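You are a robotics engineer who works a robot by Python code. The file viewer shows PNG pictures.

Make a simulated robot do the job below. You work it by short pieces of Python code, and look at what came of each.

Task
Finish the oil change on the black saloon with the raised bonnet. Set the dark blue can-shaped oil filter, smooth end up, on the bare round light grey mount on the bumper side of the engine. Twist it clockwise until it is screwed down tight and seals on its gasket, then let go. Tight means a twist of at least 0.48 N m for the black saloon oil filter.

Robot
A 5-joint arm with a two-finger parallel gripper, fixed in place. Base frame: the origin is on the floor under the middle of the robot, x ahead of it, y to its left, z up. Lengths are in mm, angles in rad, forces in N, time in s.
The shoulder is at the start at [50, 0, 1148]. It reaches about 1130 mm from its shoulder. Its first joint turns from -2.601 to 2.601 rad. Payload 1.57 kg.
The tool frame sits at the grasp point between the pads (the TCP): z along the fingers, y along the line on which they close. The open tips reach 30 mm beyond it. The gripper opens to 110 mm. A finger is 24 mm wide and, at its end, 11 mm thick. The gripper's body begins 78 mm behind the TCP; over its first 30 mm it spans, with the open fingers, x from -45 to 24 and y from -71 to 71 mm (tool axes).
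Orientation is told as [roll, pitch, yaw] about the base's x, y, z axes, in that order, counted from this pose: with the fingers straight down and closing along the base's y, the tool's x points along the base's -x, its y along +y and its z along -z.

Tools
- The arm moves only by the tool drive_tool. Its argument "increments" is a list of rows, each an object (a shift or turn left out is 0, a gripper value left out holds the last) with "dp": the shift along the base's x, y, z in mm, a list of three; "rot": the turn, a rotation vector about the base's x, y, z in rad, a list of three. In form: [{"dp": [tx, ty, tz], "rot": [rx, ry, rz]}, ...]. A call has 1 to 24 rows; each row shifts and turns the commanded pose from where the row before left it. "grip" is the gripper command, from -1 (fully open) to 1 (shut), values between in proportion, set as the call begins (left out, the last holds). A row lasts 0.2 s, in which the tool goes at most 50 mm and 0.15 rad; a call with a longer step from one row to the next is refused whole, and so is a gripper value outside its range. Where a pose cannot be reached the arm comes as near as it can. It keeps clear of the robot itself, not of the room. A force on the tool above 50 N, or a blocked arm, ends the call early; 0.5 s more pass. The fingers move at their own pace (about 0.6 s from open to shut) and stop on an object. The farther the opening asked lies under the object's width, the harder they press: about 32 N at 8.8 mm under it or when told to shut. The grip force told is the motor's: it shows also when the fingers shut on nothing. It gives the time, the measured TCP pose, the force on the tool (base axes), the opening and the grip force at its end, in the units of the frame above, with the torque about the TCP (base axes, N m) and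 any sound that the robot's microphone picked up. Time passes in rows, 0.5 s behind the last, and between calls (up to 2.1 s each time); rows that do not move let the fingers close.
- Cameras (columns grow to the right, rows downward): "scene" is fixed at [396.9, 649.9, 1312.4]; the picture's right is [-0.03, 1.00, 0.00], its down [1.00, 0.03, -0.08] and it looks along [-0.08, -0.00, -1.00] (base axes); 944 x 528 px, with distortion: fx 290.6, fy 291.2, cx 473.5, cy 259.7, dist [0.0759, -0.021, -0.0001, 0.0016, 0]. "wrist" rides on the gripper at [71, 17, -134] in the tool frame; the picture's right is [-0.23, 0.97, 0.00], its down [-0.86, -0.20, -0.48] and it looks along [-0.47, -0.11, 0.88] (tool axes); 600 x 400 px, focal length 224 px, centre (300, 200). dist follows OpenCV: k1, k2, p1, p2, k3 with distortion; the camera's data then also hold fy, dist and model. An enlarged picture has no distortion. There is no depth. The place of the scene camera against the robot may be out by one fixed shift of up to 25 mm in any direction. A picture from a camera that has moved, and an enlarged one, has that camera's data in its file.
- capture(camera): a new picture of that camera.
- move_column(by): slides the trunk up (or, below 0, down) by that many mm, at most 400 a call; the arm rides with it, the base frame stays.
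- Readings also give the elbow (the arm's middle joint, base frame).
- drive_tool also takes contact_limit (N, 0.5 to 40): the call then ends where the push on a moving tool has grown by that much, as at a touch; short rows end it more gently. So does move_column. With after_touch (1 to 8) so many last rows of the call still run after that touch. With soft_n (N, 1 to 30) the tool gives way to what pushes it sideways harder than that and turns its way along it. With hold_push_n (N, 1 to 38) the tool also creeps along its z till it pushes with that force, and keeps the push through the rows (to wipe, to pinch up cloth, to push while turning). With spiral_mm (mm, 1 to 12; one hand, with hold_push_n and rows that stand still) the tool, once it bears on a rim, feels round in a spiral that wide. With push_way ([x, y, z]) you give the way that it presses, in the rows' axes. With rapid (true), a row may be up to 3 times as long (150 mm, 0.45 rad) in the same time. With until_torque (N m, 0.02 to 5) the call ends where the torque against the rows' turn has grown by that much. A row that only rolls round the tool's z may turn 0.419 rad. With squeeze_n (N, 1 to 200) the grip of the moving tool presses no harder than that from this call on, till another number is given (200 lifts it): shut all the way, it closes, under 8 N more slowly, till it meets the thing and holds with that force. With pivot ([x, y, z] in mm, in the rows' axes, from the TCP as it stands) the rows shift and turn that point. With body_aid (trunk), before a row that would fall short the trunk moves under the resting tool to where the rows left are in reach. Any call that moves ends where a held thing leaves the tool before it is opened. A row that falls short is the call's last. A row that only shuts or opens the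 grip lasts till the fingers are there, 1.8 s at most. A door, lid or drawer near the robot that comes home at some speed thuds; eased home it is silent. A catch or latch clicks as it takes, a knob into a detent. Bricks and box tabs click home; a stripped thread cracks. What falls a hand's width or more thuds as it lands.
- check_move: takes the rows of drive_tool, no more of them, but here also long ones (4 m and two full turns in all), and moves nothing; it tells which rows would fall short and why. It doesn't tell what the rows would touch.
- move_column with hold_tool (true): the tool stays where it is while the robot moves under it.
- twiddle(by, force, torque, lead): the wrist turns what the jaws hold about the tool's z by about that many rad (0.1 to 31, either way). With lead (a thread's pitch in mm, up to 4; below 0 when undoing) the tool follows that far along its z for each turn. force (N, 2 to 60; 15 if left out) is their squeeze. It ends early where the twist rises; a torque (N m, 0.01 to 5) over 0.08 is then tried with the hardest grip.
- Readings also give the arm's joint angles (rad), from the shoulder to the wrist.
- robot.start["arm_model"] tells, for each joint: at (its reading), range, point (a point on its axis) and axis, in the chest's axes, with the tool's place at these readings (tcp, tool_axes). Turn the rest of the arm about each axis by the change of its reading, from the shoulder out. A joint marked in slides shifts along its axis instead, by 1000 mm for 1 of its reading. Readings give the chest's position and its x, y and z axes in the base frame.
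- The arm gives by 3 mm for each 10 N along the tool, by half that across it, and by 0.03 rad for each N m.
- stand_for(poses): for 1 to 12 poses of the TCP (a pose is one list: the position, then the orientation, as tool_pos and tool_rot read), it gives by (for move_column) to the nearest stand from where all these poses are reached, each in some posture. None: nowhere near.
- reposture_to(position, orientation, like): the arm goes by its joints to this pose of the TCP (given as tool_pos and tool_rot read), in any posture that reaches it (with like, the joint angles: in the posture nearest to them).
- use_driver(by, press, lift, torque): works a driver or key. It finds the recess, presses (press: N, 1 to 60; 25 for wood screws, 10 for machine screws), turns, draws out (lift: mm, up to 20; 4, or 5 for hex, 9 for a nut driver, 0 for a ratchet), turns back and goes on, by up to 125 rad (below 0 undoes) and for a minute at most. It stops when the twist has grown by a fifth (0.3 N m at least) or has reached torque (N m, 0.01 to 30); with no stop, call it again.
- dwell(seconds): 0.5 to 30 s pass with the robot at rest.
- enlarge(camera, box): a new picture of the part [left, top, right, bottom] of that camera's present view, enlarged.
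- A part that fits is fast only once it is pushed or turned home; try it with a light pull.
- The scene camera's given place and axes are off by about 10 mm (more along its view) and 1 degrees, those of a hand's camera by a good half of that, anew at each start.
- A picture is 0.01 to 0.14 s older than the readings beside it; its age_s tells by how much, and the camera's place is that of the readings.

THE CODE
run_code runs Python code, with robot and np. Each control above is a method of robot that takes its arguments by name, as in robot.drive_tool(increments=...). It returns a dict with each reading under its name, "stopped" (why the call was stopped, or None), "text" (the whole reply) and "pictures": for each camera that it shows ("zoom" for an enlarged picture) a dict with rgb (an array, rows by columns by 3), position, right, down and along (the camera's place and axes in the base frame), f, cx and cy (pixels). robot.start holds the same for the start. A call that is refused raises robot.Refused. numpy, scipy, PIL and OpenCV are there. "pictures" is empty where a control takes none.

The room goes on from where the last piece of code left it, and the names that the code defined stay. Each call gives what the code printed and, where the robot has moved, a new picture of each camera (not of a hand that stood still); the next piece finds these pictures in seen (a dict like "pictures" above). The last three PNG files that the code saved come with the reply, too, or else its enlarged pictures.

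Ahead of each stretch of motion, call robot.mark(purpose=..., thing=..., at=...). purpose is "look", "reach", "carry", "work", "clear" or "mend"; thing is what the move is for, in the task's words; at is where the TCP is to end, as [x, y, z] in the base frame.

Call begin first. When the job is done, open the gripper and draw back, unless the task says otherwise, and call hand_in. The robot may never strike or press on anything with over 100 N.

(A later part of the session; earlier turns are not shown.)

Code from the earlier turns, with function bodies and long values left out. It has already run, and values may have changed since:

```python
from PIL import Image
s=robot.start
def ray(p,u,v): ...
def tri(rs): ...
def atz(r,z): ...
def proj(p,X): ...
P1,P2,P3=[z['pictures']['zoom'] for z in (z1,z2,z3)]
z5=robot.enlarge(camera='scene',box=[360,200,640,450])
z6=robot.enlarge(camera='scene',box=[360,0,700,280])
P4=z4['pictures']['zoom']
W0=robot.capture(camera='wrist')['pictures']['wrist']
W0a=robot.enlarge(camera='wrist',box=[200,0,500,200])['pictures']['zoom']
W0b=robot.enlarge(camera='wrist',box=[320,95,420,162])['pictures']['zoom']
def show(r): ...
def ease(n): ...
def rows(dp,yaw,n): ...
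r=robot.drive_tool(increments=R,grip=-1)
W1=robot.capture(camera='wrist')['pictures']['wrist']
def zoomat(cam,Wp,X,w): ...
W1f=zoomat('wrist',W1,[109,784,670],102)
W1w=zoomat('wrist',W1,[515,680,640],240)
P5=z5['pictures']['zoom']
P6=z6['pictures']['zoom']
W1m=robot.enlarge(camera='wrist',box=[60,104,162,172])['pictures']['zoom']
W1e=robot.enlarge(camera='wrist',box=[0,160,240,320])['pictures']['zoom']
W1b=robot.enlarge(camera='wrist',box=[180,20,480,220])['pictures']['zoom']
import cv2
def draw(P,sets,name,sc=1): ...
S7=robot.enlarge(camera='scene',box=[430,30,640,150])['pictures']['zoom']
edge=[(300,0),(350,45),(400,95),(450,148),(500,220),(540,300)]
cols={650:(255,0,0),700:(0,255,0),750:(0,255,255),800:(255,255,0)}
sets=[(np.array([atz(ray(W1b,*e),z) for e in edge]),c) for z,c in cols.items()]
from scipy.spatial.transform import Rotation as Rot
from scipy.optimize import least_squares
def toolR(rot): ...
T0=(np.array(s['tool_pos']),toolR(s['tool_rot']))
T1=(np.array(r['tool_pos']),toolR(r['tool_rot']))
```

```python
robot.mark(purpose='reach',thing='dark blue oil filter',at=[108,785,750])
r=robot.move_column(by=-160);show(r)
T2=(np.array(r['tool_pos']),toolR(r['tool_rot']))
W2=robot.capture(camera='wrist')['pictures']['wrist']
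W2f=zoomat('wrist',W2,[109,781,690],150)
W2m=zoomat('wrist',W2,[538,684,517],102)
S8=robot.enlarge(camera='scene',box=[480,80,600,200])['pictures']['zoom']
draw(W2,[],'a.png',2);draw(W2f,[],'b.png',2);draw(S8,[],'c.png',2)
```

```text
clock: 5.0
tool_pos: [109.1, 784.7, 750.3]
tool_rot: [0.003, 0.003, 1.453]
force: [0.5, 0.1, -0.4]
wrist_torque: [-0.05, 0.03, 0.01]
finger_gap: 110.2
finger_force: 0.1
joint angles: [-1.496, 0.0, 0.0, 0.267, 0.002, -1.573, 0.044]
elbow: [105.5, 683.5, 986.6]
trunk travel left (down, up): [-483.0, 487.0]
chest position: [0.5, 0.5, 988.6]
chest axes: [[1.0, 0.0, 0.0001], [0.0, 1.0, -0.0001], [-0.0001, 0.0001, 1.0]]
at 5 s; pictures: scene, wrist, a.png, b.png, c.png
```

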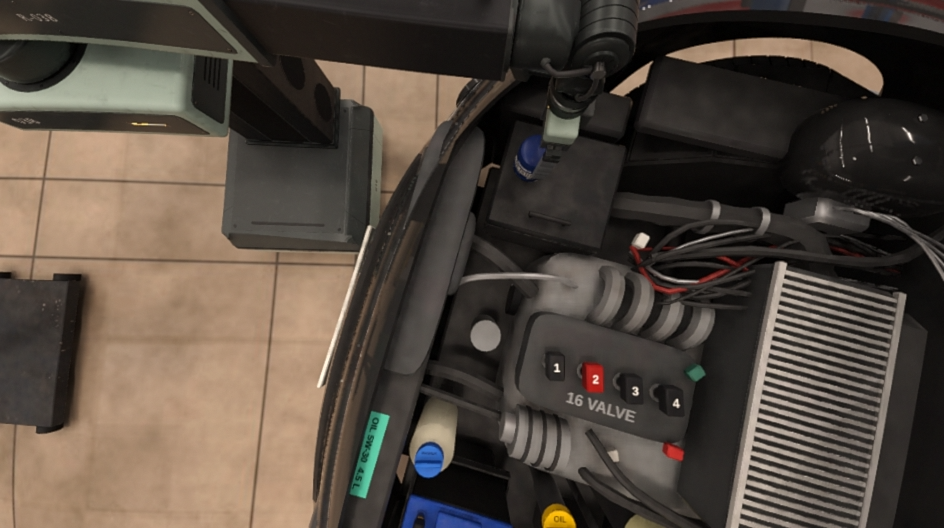

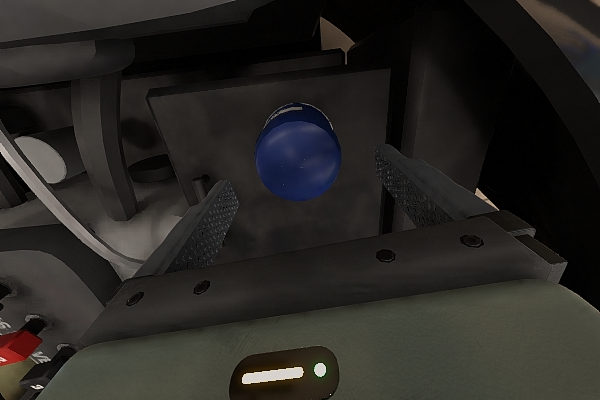

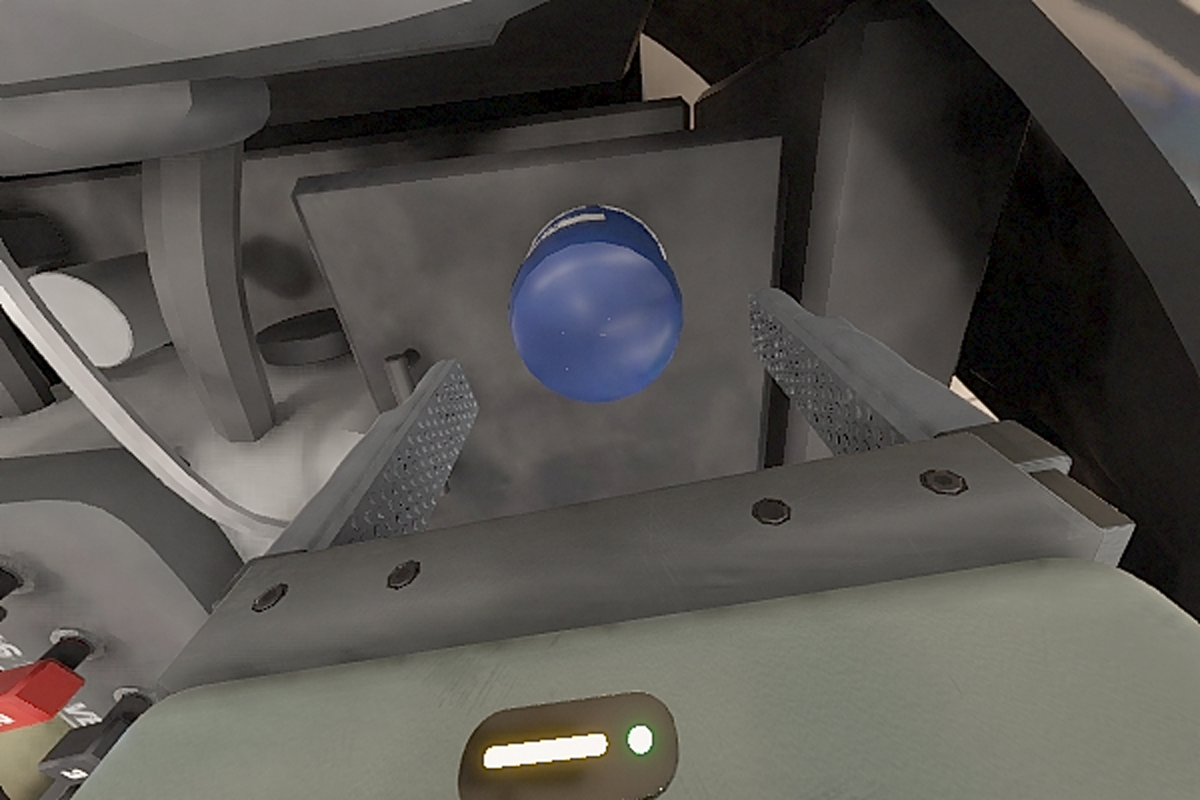

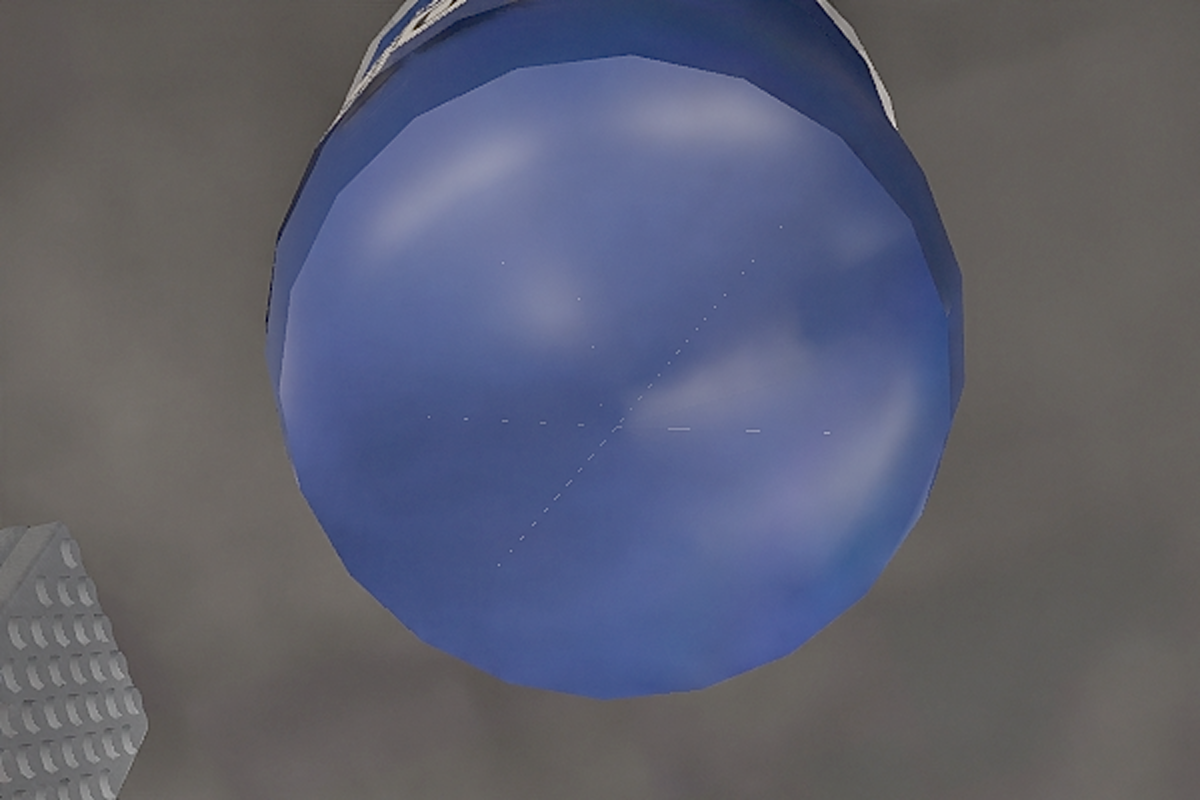

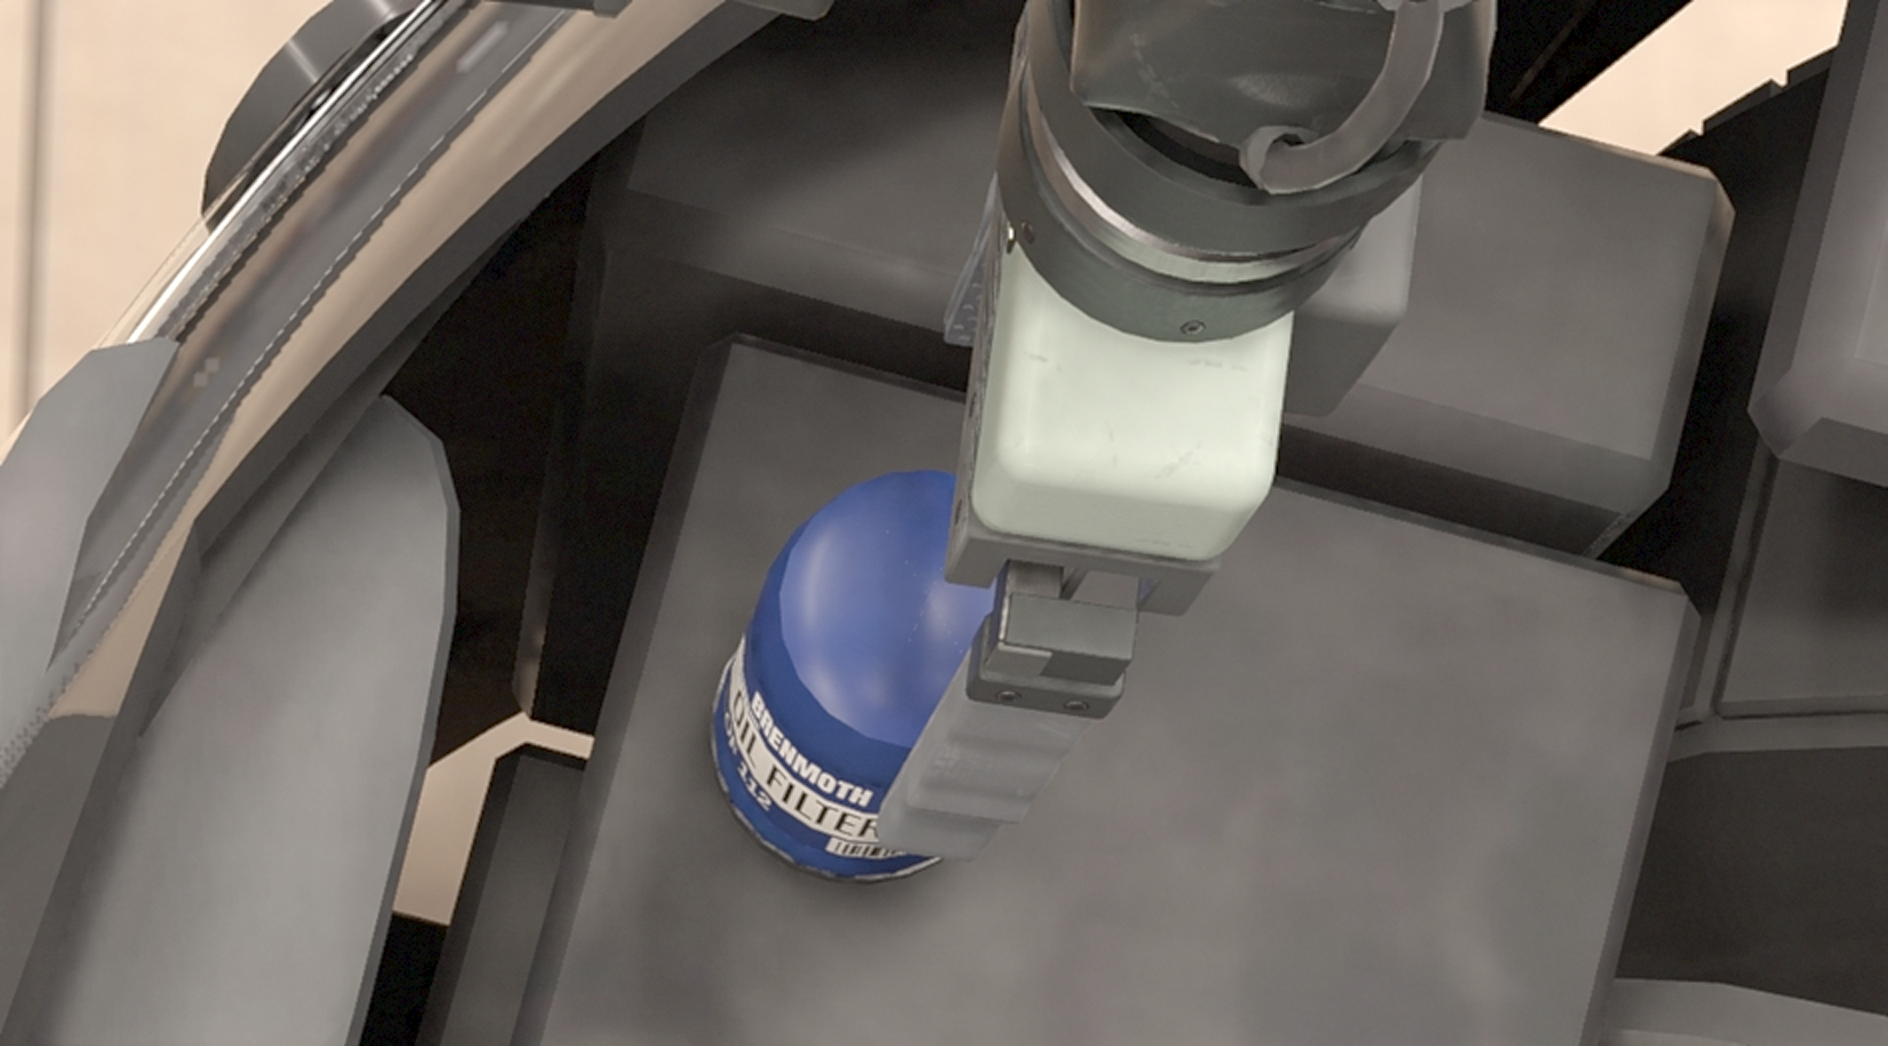

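```python
# observations: (camera kind, tool pose, picture, u, v)
obs={
'ftop':[('s',None,P1,490,215),('w',T0,W0b,334,235),('w',T1,W1f,293,195),('w',T2,W2f,309,213)],
'A':[('s',None,S8,366.5,171),('w',T0,W0a,263.5,118),('w',T1,W1b,347.5,104.5),('w',T2,W2,390.5,69)],
'B':[('s',None,P6,399.5,403),('w',T0,W0a,245.5,394.5),('w',T1,W1b,50.5,140.5),('w',T2,W2,149,98)],
'C':[('s',None,S8,843,297.5),('w',T0,W0,499.5,61),('w',T1,W1,353,213)],
'D':[('s',None,P6,613,461),('w',T1,W1,242,222.5)],
'p1':[('s',None,P5,594,354),('w',T1,W1e,183,195)],
'p2':[('s',None,P5,674,377),('w',T1,W1e,241,272)],
'mount':[('s',None,P2,476,283),('w',T1,W1m,303,201)],
}
def cam(kind,T,P,x):
    Q=dict(P)
    if kind=='s':
        dR=Rot.from_rotvec(x[3:6]).as_matrix();Q['position']=P['position']+x[0:3]
    else:
        dR=Rot.from_rotvec(T[1]@x[9:12]).as_matrix();Q['position']=P['position']+T[1]@x[6:9]
    for k in ('right','down','along'):Q[k]=dR@P[k]
    return Q
def solve(extra=None,verbose=True):
    names=list(obs)
    x0=np.concatenate([np.zeros(12),[9,30,22,30,55,-85,-22]]+[tri([ray(o[2],o[3],o[4]) for o in obs[n]])[0] for n in names])
    def res(x):
        out=[x[0:3]/15,x[3:6]/0.015,x[6:9]/5,x[9:12]/0.009]
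        a,zt,xs,y1,y2,zs,xs2=x[12:19]
        out.append([(a-9)/3,(zt-30)/1,(xs-22)/3,(zs+86)/6,(xs2+22)/3])
        def tp(kind,T,P,X,u,v,sg):
            out.append((proj(cam(kind,T,P,x),T[0]+T[1]@np.array(X))-[u,v])/P['f']/sg)
        for T,W in ((T0,W0),(T2,W2)):
            for X,u,v in (((a,-55.1,zt),228,180.5),((-a,-55.1,zt),239.5,202.5),((a,55.1,zt),376,148),((-a,55.1,zt),375.5,171)): tp('w',T,W,X,u,v,0.008)
            for X,u,v in (((xs,-y2,zs),134.5,298.5),((xs,-y1,zs),201.5,287),((xs,y1,zs),385.5,255.5),((xs,y2,zs),472,240.5)): tp('w',T,W,X,u,v,0.012)
        for X,u,v in (((-a,-55.1,zt),238,388),((-a,55.1,zt),607,398),((xs2,-y2,zs),254,90),((xs2,-y1,zs),348,93),((xs2,y1,zs),575,100),((xs2,y2,zs),668,102)): tp('s',T0,P4,X,u,v,0.003)
        for i,n in enumerate(names):
            X=x[19+3*i:22+3*i]
            for k,T,P,u,v in obs[n]:
                out.append((proj(cam(k,T,P,x),X)-[u,v])/P['f']/(0.0015 if k=='s' else 0.003))
        return np.concatenate([np.ravel(o) for o in out])
    sol=least_squares(res,x0,x_scale='jac');x=sol.x
    sd=np.sqrt(np.diag(np.linalg.inv(sol.jac.T@sol.jac)))
    np.set_printoptions(suppress=True,precision=3,linewidth=150)
    print('cost',sol.cost,len(sol.fun),len(x));print('scene',x[:6],sd[:6]);print('wrist',x[6:12],sd[6:12]);print(x[12:19])
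    pts={n:x[19+3*i:22+3*i] for i,n in enumerate(names)}
    for i,n in enumerate(names):print(n,pts[n].round(1),sd[19+3*i:22+3*i].round(1))
    if verbose: print(sol.fun.round(1))
    return x,pts
X,pts=solve()
```

```text
cost 40.38459576062968 107 43
scene [-9.576  1.476 -8.546  0.004  0.001  0.005] [4.338 1.632 3.568 0.003 0.006 0.004]
wrist [-4.534 -4.756  3.364 -0.007 -0.003 -0.003] [0.764 0.452 1.388 0.002 0.002 0.004]
[  9.728  29.853  22.837  25.128  45.905 -87.043 -22.077]
ftop [109.5 779.  712.8] [0.5 0.8 2.6]
A [  2.7 743.  635.3] [1.  0.6 3.6]
B [236.7 686.3 630.2] [1.5 1.  2.8]
C [ 63.7 997.2 633.3] [1.3 2.7 4.2]
D [298.9 942.4 630.8] [2.1 2.7 4.5]
p1 [544.3 818.8 722.7] [4.  2.4 3.3]
p2 [563.  892.2 721.3] [4.2 2.9 3.4]
mount [524.4 690.5 526.6] [4.2 2.3 5.4]
[-0.6  0.1 -0.6  0.3  0.1  0.4 -0.9 -1.   0.7 -0.8 -0.4 -0.4  0.2 -0.1  0.3 -0.2 -0.   2.   0.3  0.5  0.  -0.3  0.8  0.9  1.6  1.6  0.6  2.   0.5
  2.7  0.4  2.8  0.5  0.3  0.  -1.1 -0.4 -2.6  0.3 -1.3  1.1 -1.1 -0.5 -1.2 -0.6 -2.  -0.7 -2.6 -0.7  0.4 -0.2 -0.3  0.3 -0.1 -0.1 -0.2 -0.1 -0.2
 -0.  -0.   0.2  0.3 -0.5 -0.  -0.9  0.9  0.5 -1.3 -0.3  0.4 -0.2  0.5 -0.1  0.7  1.3 -0.8 -1.2  0.1  0.4 -0.6 -1.4  1.4  0.8 -1.2 -0.1 -0.1  0.1
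  0.3  0.1  0.1 -0.3 -0.8  0.1  0.6  1.1  0.3 -0.  -0.1 -0.4  0.2 -0.  -0.1 -0.2  0.1  0.  -0.  -0.1]
at 5 s; pictures: none, as the robot has not moved
```

```python
F1=robot.enlarge(camera='wrist',box=[170,165,272,233])['pictures']['zoom']
F2=robot.enlarge(camera='wrist',box=[350,130,452,198])['pictures']['zoom']
def tpts(T,L): return np.array([T[0]+T[1]@np.array(l) for l in L])
L=[(a,y,z) for a in (-12,-10,0,10,12) for y in (-55.1,55.1) for z in (30,20,10,0,-20)]
draw(cam('w',T2,F1,X),[(tpts(T2,L),(255,0,0))],'a.png',2)
draw(cam('w',T2,F2,X),[(tpts(T2,L),(255,0,0))],'b.png',2)
def circ(c,R,n=48):
    t=np.linspace(0,2*np.pi,n,endpoint=False);return np.array(c)+np.stack([R*np.cos(t),R*np.sin(t),0*t],1)
W2g=robot.enlarge(camera='wrist',box=[210,90,390,210])['pictures']['zoom']
draw(cam('w',T2,W2g,X),[(circ([109.5,779,713],33),(255,0,0)),(circ([109.5,779,636],38),(0,255,0))],'c.png',2)
```

```text
at 5 s; pictures: a.png, b.png, c.png
```

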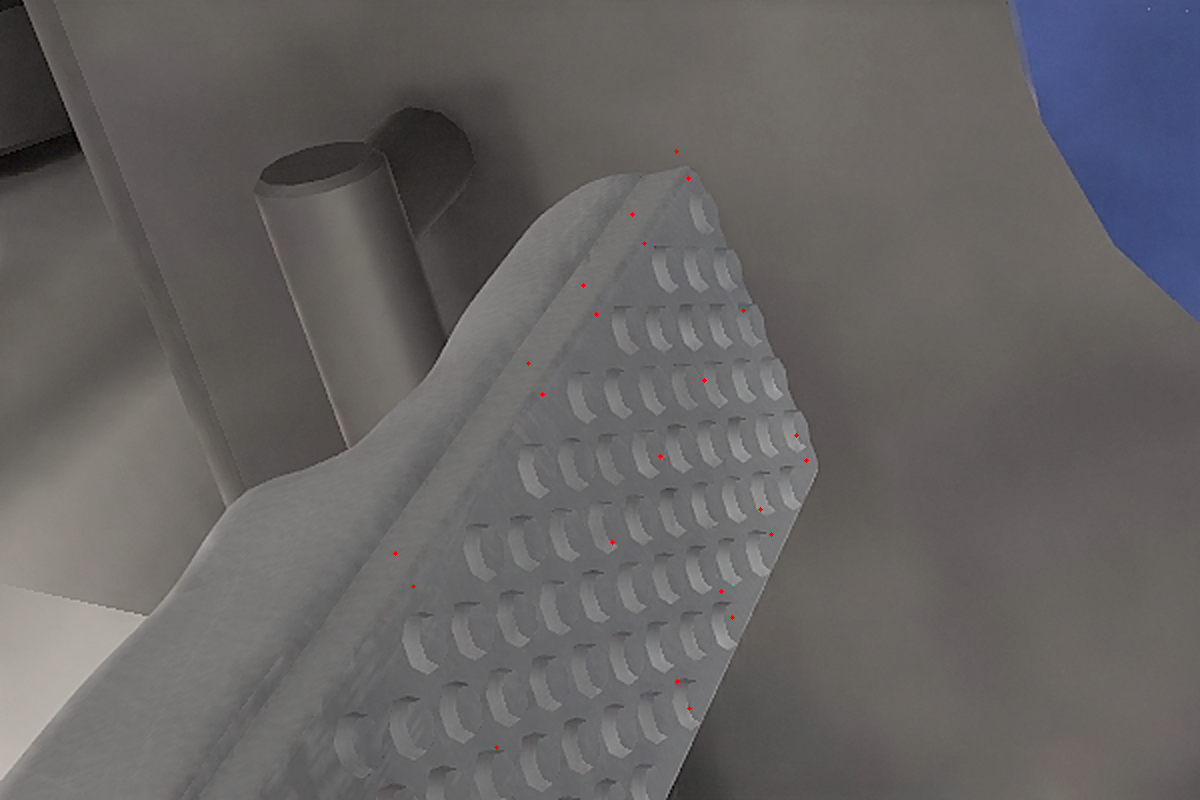

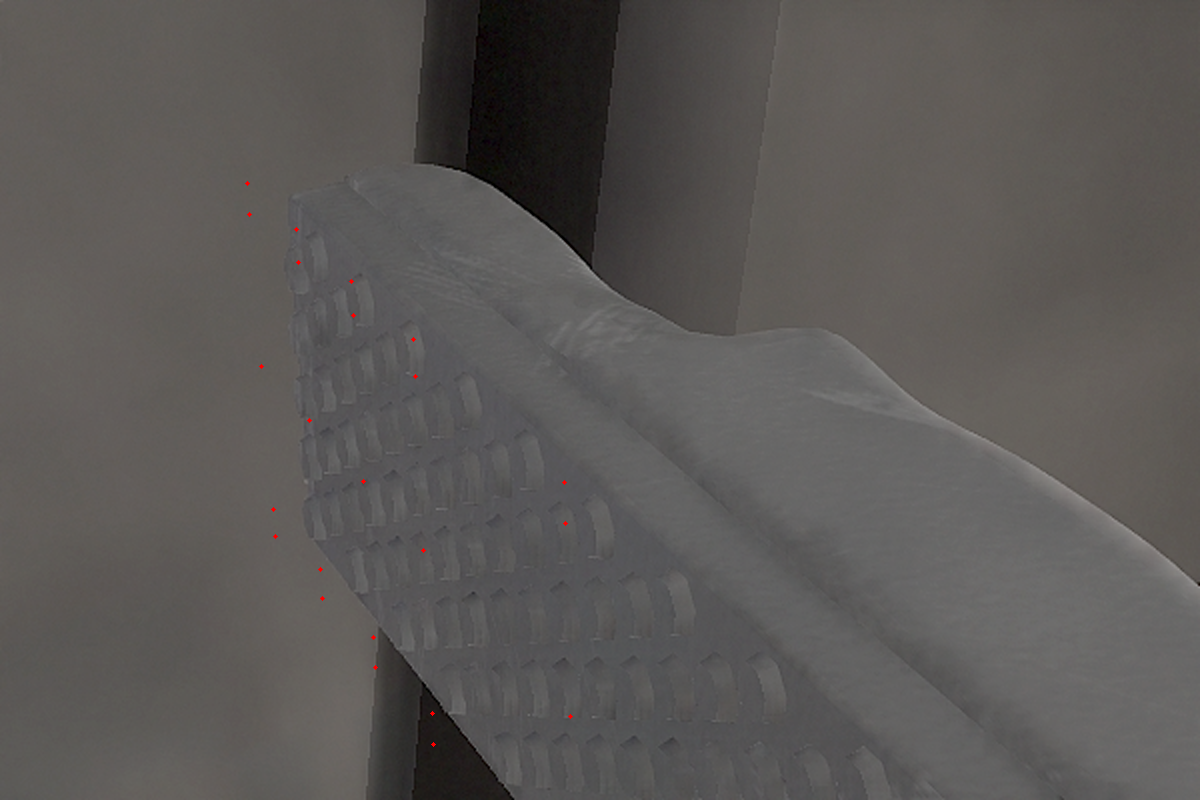

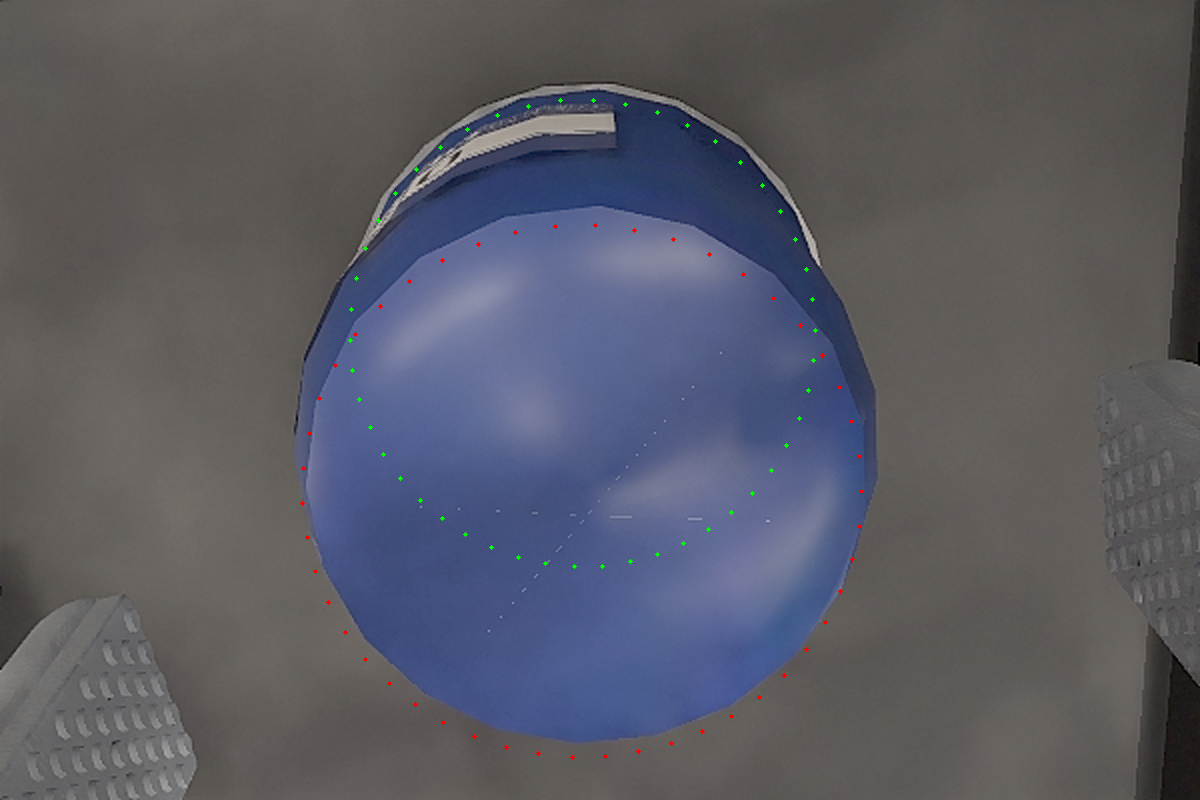

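```python
def solve(verbose=True):
    names=list(obs)
    x0=np.concatenate([np.zeros(12),[11,30,22,25,46,-85,56]]+[tri([ray(o[2],o[3],o[4]) for o in obs[n]])[0] for n in names])
    def res(x):
        out=[x[0:3]/15,x[3:6]/0.015,x[6:9]/5,x[9:12]/0.009]
        a,zt,xs,y1,y2,zs,yf=x[12:19]
        out.append([(a-11)/2,(zt-30)/1,(xs-22)/3,(zs+86)/6,(yf-55.8)/0.7])
        def tp(kind,T,P,X,u,v,sg):
            out.append((proj(cam(kind,T,P,x),T[0]+T[1]@np.array(X))-[u,v])/P['f']/sg)
        for W,X,u,v in ((F1,(a,-yf,zt),345,83.5),(F1,(-a,-yf,zt),409,234),(F2,(a,yf,zt),145,100),(F2,(-a,yf,zt),153.5,264)): tp('w',T2,W,X,u,v,0.005)
        for X,u,v in (((xs,-y2,zs),134.5,298.5),((xs,-y1,zs),201.5,287),((xs,y1,zs),385.5,255.5),((xs,y2,zs),472,240.5)): tp('w',T2,W2,X,u,v,0.012)
        for X,u,v in (((-a,-yf,zt),238,388),((-a,yf,zt),607,398)): tp('s',T0,P4,X,u,v,0.003)
        for i,n in enumerate(names):
            X=x[19+3*i:22+3*i]
            for k,T,P,u,v in obs[n]:
                out.append((proj(cam(k,T,P,x),X)-[u,v])/P['f']/(0.0015 if k=='s' else 0.003))
        return np.concatenate([np.ravel(o) for o in out])
    sol=least_squares(res,x0,x_scale='jac');x=sol.x
    sd=np.sqrt(np.diag(np.linalg.inv(sol.jac.T@sol.jac)))
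    print('cost',sol.cost,len(sol.fun),len(x));print('scene',x[:6],sd[:6]);print('wrist',x[6:12],sd[6:12]);print(x[12:19])
    pts={n:x[19+3*i:22+3*i] for i,n in enumerate(names)}
    for i,n in enumerate(names):print(n,pts[n].round(1),sd[19+3*i:22+3*i].round(1))
    if verbose: print(sol.fun.round(1))
    return x,pts
X,pts=solve()
for T,W in ((T0,W0),(T1,W1),(T2,W2)):
    print(T[1].T@(W['position']-T[0]),T[1].T@W['along'],T[1].T@W['right'])
print(T2[1].T@(pts['ftop']-T2[0]))
```

```text
cost 8.289144731436359 83 43
scene [-2.146  3.27  -4.852 -0.001  0.006  0.005] [5.168 2.85  4.353 0.005 0.007 0.005]
wrist [-2.598 -6.165  2.738 -0.008 -0.007 -0.002] [0.878 0.724 1.623 0.002 0.002 0.005]
[ 11.493  29.936  24.373  25.085  45.842 -88.489  56.167]
ftop [110.7 779.1 709.8] [0.6 0.8 2.7]
A [  2.5 742.5 632.6] [1.  0.6 3.7]
B [239.1 685.  627.8] [1.7 1.1 3. ]
C [ 64.3 999.9 629.8] [1.4 2.9 4.5]
D [302.2 943.8 627.5] [2.4 3.  5. ]
p1 [550.2 819.1 720. ] [4.7 2.7 4. ]
p2 [568.7 892.9 719.1] [4.9 3.4 4.1]
mount [529.5 689.3 521.1] [4.9 2.5 6.5]
[-0.1  0.2 -0.3 -0.   0.4  0.4 -0.5 -1.2  0.5 -0.9 -0.8 -0.3  0.2 -0.1  0.8 -0.4  0.5  0.2  0.4 -0.2 -0.3 -0.6 -0.1  0.   0.5  0.2  0.3  0.4  0.1
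  0.3 -0.2  0.1 -0.2  0.1 -0.1  0.   0.1 -0.3 -0.2 -0.  -0.2  0.9  0.7 -0.7 -0.2  0.3 -0.2  0.4  0.1  0.9  0.8 -0.7 -0.9 -0.1  0.1 -0.7 -1.   0.7
  0.5 -0.7  0.3  0.2  0.   0.2  0.2  0.1 -0.7 -0.6  0.1  0.5  0.9  0.1 -0.  -0.  -0.1  0.1 -0.  -0.1 -0.2  0.3  0.1 -0.1 -0.4]
[  71.416   15.529 -133.1  ] [-0.466 -0.107  0.878] [-0.226  0.974 -0.001]
[  72.622   16.708 -134.233] [-0.465 -0.111  0.878] [-0.23   0.973  0.001]
[  70.824   18.552 -134.133] [-0.467 -0.11   0.877] [-0.229  0.973  0.   ]
[ 5.24  -2.394 40.511]
at 5 s; pictures: none, as the robot has not moved
```

```python
cs=lambda P:cam('s',None,P,X)
S9=robot.enlarge(camera='scene',box=[220,0,660,140])['pictures']['zoom']
# front panel inner edge seen in W0
edge=[(270,131),(263,150),(260,175),(260,200),(261,225),(262,250)]
cols={680:(255,0,0),710:(0,255,0),740:(0,255,255),770:(255,255,0)}
sets=[(np.array([atz(ray(cam('w',T0,W0,X),*e),z) for e in edge]),c) for z,c in cols.items()]
print(sets[2][0].round())
S10=robot.enlarge(camera='scene',box=[330,120,620,420])['pictures']['zoom']
# valve cover top edge in W1e
e2=[(127,108),(160,96),(210,89),(270,84),(315,88),(345,112)]
cols2={620:(255,0,0),650:(0,255,0),680:(0,255,255)}
sets2=[(np.array([atz(ray(cam('w',T1,W1e,X),*e),z) for e in e2]),c) for z,c in cols2.items()]
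print(sets2[1][0].round())
e3=[(0,77),(50,72),(100,67),(150,60),(200,53)]
sets3=[(np.array([atz(ray(cam('w',T1,W1,X),*e),z) for e in e3]),c) for z,c in cols2.items()]
print(sets3[2][0].round())
draw(cs(S10),sets+sets2+sets3,'a.png',2)
ax=np.array([np.cos(1.496),np.sin(1.496),0]);sd_=np.array([ax[1],-ax[0],0])
A=[(np.array([np.array([50,0,988])+ax*t+sd_*w+[0,0,h] for t in range(400,760,30)]),c) for w,h,c in ((0,0,(255,0,0)),(40,40,(0,255,0)),(40,-40,(0,255,255)))]
draw(cs(S9),A,'b.png',2)
```

```text
[[ 66. 636. 740.]
 [ 88. 619. 740.]
 [122. 604. 740.]
 [162. 591. 740.]
 [206. 578. 740.]
 [258. 564. 740.]]
[[624. 759. 650.]
 [591. 760. 650.]
 [550. 768. 650.]
 [503. 780. 650.]
 [473. 795. 650.]
 [466. 821. 650.]]
[[480. 578. 680.]
 [410. 597. 680.]
 [341. 615. 680.]
 [272. 631. 680.]
 [204. 647. 680.]]
at 5 s; pictures: a.png, b.png
```

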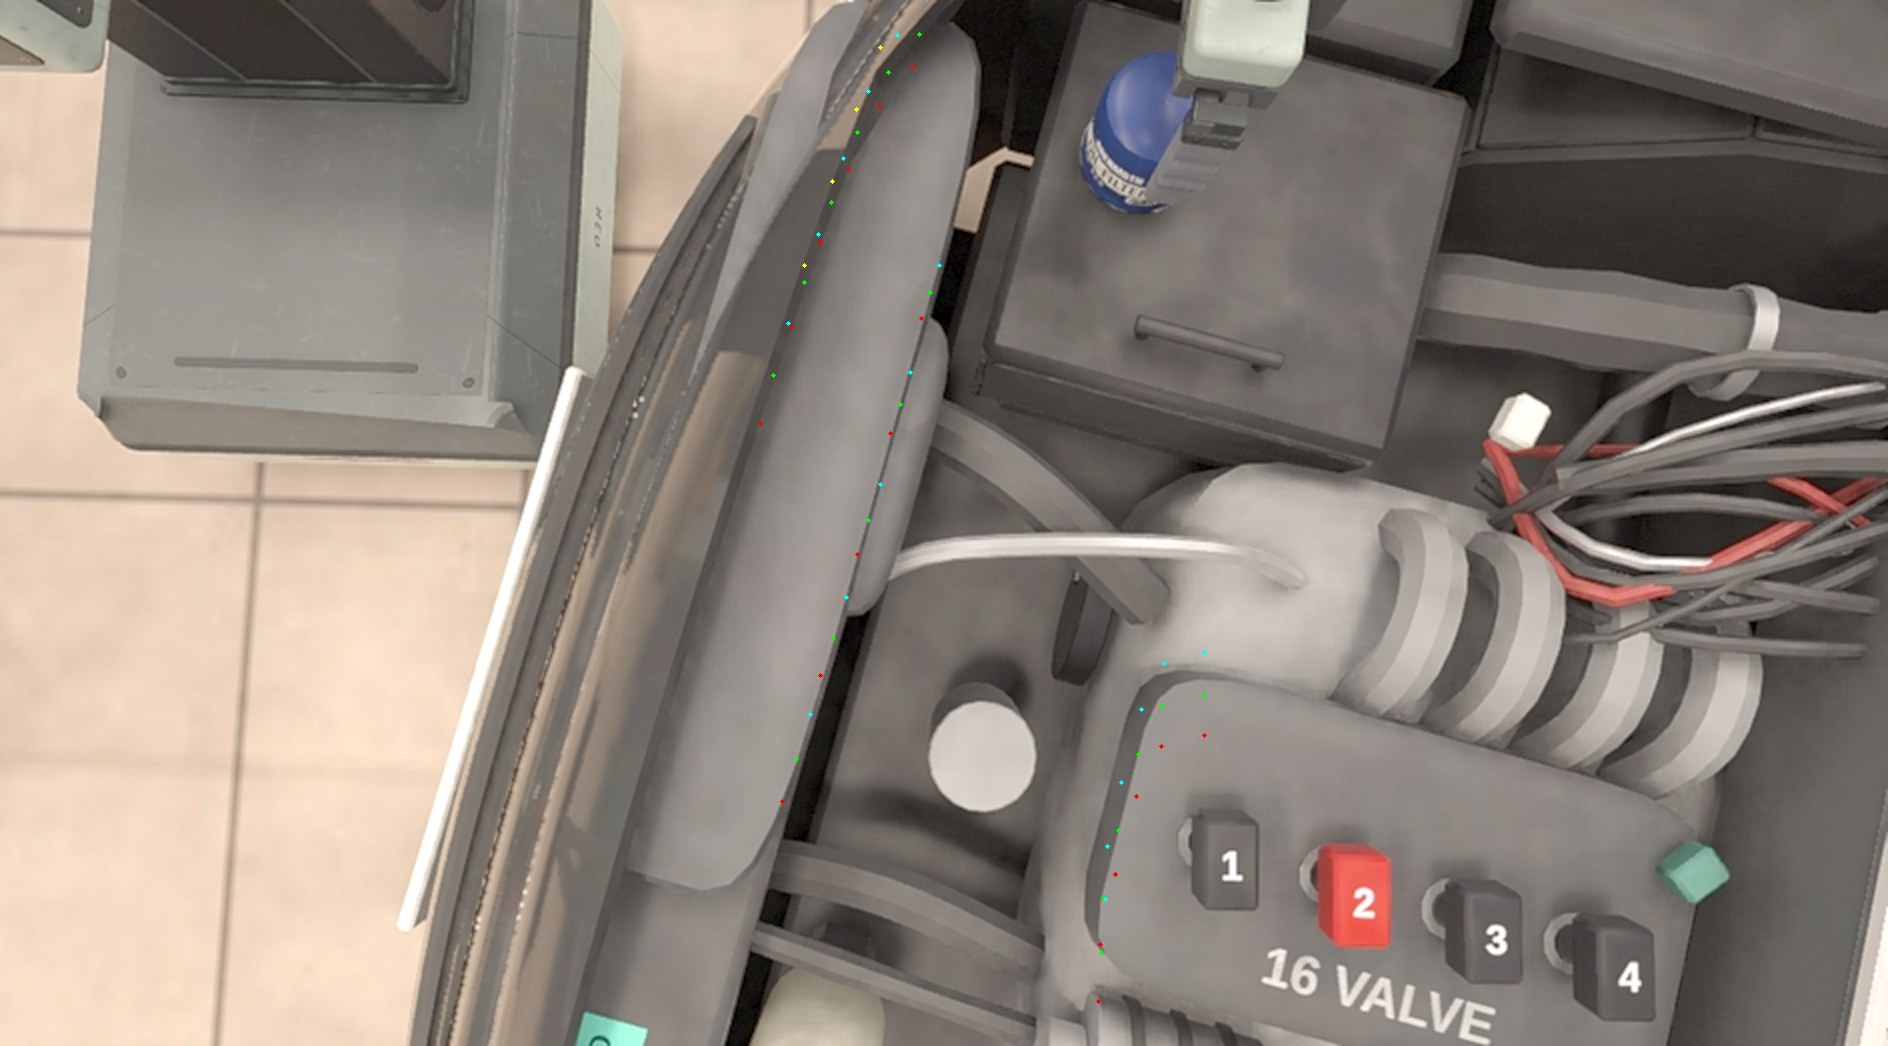

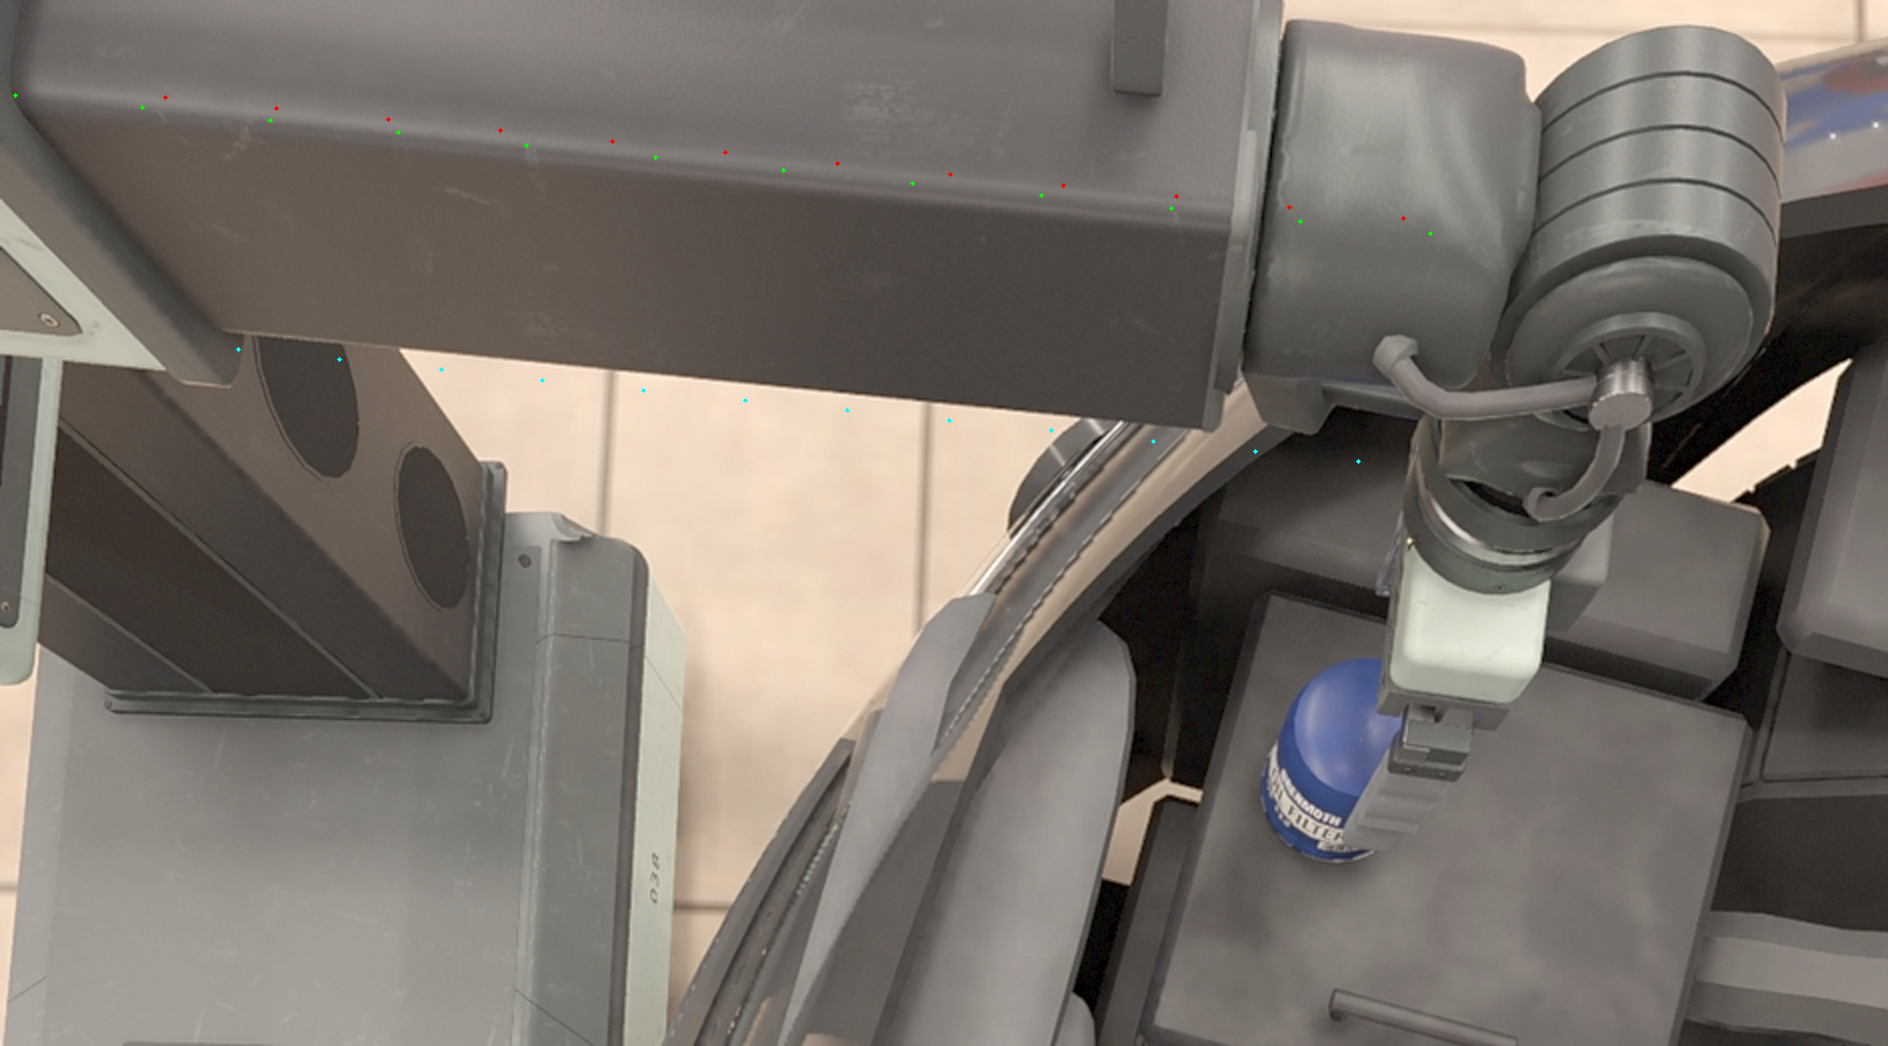

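```python
print('grille corner',tri([ray(cs(S9),496,297.5),ray(cam('w',T0,W0a,X),87.5,223.5)]))
print('grille corner2',tri([ray(cs(S8),89,171),ray(cam('w',T0,W0a,X),87.5,223.5)]))
print('rad corner',tri([ray(cs(S8),221,220),ray(cam('w',T0,W0a,X),186,244)]))
# fit the filter's rim and base circles
def fitc(items,x0):
    def res(p):
        out=[]
        for P,uv in items:
            for u,v in uv:
                q=atz(ray(P,u,v),p[2]);out.append(np.hypot(*(q[:2]-p[:2]))-p[3])
        return out
    so=least_squares(res,x0);return so.x,np.std(so.fun)
rimW2=np.array([(632,56),(745,78),(840,136),(912,219),(948,318),(515,70),(412,120),(336,197),(290,294),(280,393),(301,490),(350,575),(424,640),(512,682),(608,698),(704,688),(792,654),(866,595)])/2
rimS=[(387,208),(391,241),(408,277),(437,302),(472,315),(510,314),(545,298),(571,272),(586,237),(586,199),(571,165),(543,139),(393,178)]
print(fitc([(cam('w',T2,W2f,X),rimW2),(cs(P1),rimS)],[110,779,703,35]))
```

```text
grille corner (array([ 39.827, 596.747, 688.631]), [np.float64(0.7953841495248211), np.float64(0.795384149524785)])
grille corner2 (array([ 39.914, 597.759, 689.609]), [np.float64(0.028041328357274287), np.float64(0.02804132835698957)])
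rad corner (array([ 68.539, 664.358, 699.495]), [np.float64(0.9283404579298595), np.float64(0.9283404579297442)])
(array([110.087, 778.777, 706.192,  34.459]), np.float64(0.3052970464074259))
at 5 s; pictures: none, as the robot has not moved
```

```python
robot.mark(purpose='reach',thing='dark blue oil filter',at=[111,779,692])
r=robot.drive_tool(increments=[{'dp':[2.2,-6.0,0]}]);print(r['tool_pos'],r['tool_rot'])
r=robot.move_column(by=-58);show(r)
T3=(np.array(r['tool_pos']),toolR(r['tool_rot']))
W3=robot.enlarge(camera='wrist',box=[200,110,410,250])['pictures']['zoom']
draw(cam('w',T3,W3,X),[(circ([110.1,778.8,706.2],34.5),(255,0,0)),(circ([T3[0][0],T3[0][1],706.2],34.5),(0,255,0))],'a.png',2)
```

```text
[110.8, 779.0, 750.2] [0.005, 0.003, 1.453]
clock: 6.7
tool_pos: [109.7, 778.6, 691.9]
tool_rot: [0.003, 0.003, 1.453]
force: [-0.9, -0.8, 0.6]
wrist_torque: [0.01, 0.03, 0.01]
finger_gap: 110.2
finger_force: 0.0
joint angles: [-1.492, 0.0, 0.0, 0.262, 0.002, -1.573, 0.042]
elbow: [99.4, 680.7, 929.4]
trunk travel left (down, up): [-425.0, 545.0]
chest position: [-0.4, 0.9, 929.9]
chest axes: [[1.0, 0.0, 0.0001], [0.0, 1.0, -0.0001], [-0.0001, 0.0001, 1.0]]
at 7 s; pictures: scene, wrist, a.png
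```

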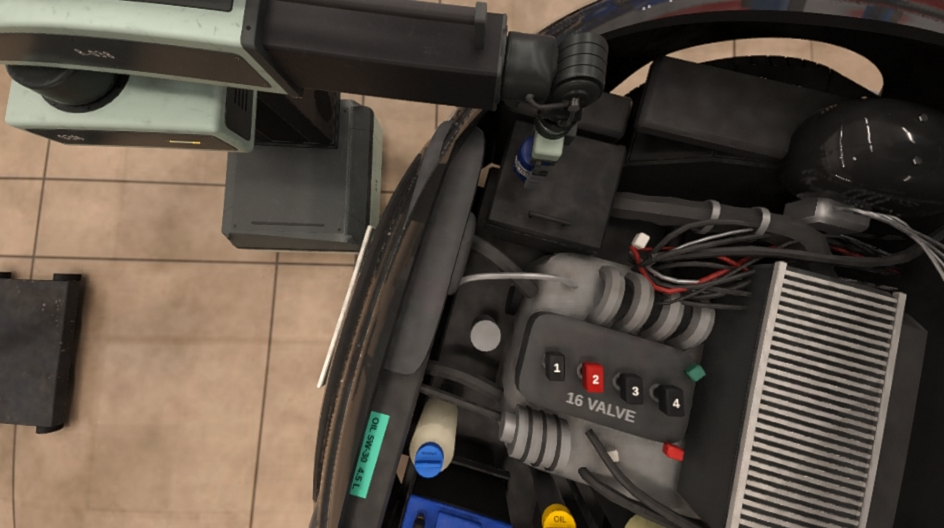

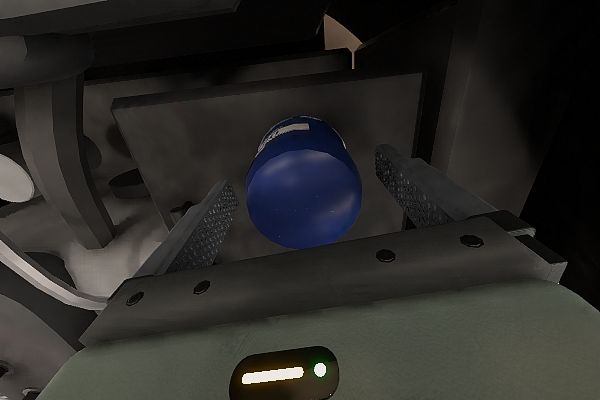

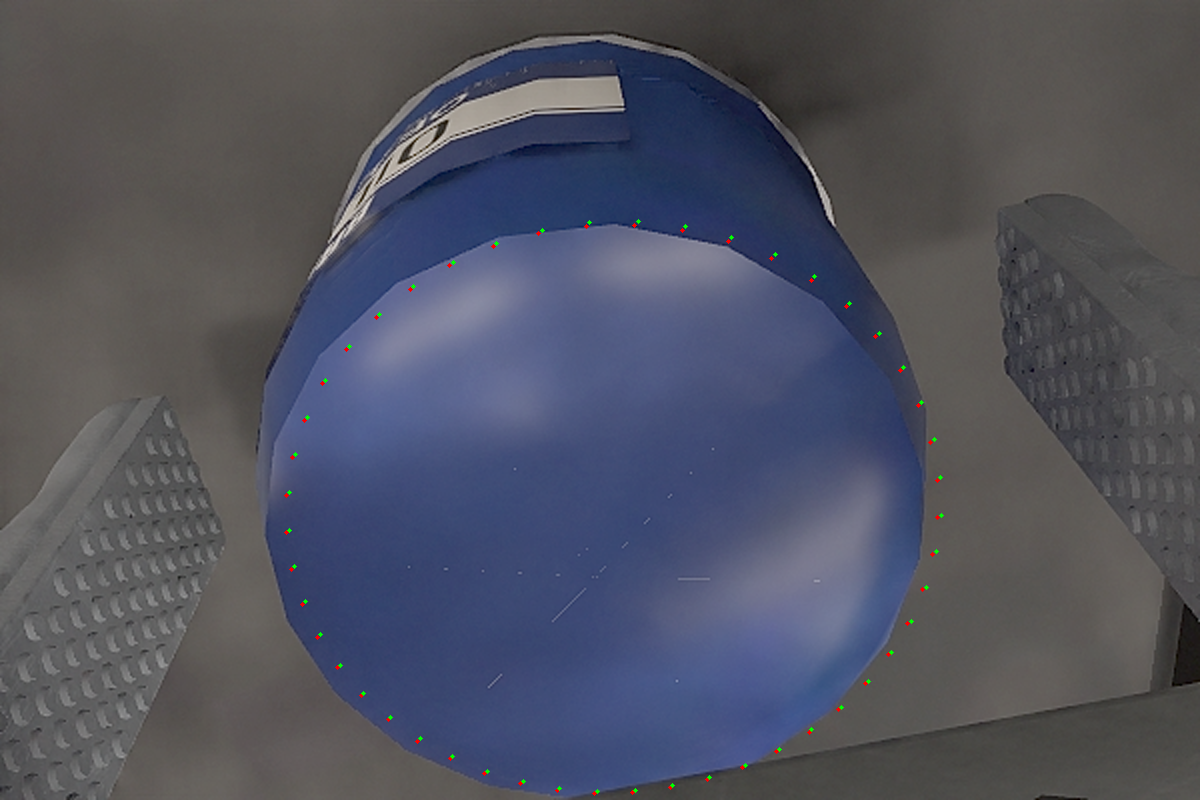

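```python
for uv in ((285,100),(315,155),(345,205),(390,268),(440,322)):
    rr=ray(cam('w',T1,W1w,X),*uv)
    best=min(((tri([rr,ray(cs(S10),u/2,np.interp(u,[900,950,1000,1080,1150,1220,1300],[563,553,548,543,543,551,580])/2)])) for u in range(900,1300,4)),key=lambda t:t[1][0])
    print(best[0].round(),round(best[1][0],1))
robot.mark(purpose='reach',thing='dark blue oil filter',at=[110,779,692])
r=robot.drive_tool(increments=[{'dp':[0,0,0]}],grip=1);show(r)
if 68<r['finger_gap']<82 and r['finger_force']>20:
    robot.mark(purpose='carry',thing='dark blue oil filter',at=[110,779,792])
    r=robot.move_column(by=100);show(r)
T4=(np.array(r['tool_pos']),toolR(r['tool_rot']))
W4=robot.enlarge(camera='wrist',box=[200,110,410,250])['pictures']['zoom']
draw(cam('w',T4,W4,X),[(circ(T4[0]+[0,0,14.3],34.5),(0,255,0))],'a.png',2)
```

```text
[381. 660. 653.] 0.3
[377. 695. 665.] 0.1
[374. 728. 674.] 0.0
[372. 775. 676.] 0.5
[375. 827. 662.] 0.3
clock: 7.8
tool_pos: [109.5, 778.6, 692.0]
tool_rot: [0.003, 0.003, 1.453]
force: [0.2, -0.4, 0.1]
mean force: [0.06, -0.07, 0.07]
wrist_torque: [0.01, 0.01, 0.04]
finger_gap: 74.6
finger_force: 31.2
joint angles: [-1.492, 0.0, 0.0, 0.262, 0.002, -1.573, 0.042]
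elbow: [99.4, 680.7, 929.4]
joints allow a turn about the tool's z of: [2.967, -2.967]
trunk travel left (down, up): [-425.0, 545.0]
chest position: [-0.4, 0.9, 929.9]
chest axes: [[1.0, 0.0, 0.0001], [0.0, 1.0, -0.0001], [-0.0001, 0.0001, 1.0]]
clock: 9.3
tool_pos: [109.8, 779.3, 792.8]
tool_rot: [0.003, 0.003, 1.453]
force: [0.1, 0.2, -3.2]
wrist_torque: [0.01, 0.01, 0.05]
finger_gap: 74.6
finger_force: 31.7
joint angles: [-1.494, 0.0, 0.0, 0.262, 0.002, -1.573, 0.042]
elbow: [104.4, 679.2, 1030.4]
trunk travel left (down, up): [-525.0, 445.0]
chest position: [0.8, -0.1, 1031.2]
chest axes: [[1.0, 0.0, 0.0001], [0.0, 1.0, 0.0], [-0.0001, 0.0, 1.0]]
at 9 s; pictures: scene, wrist, a.png
```

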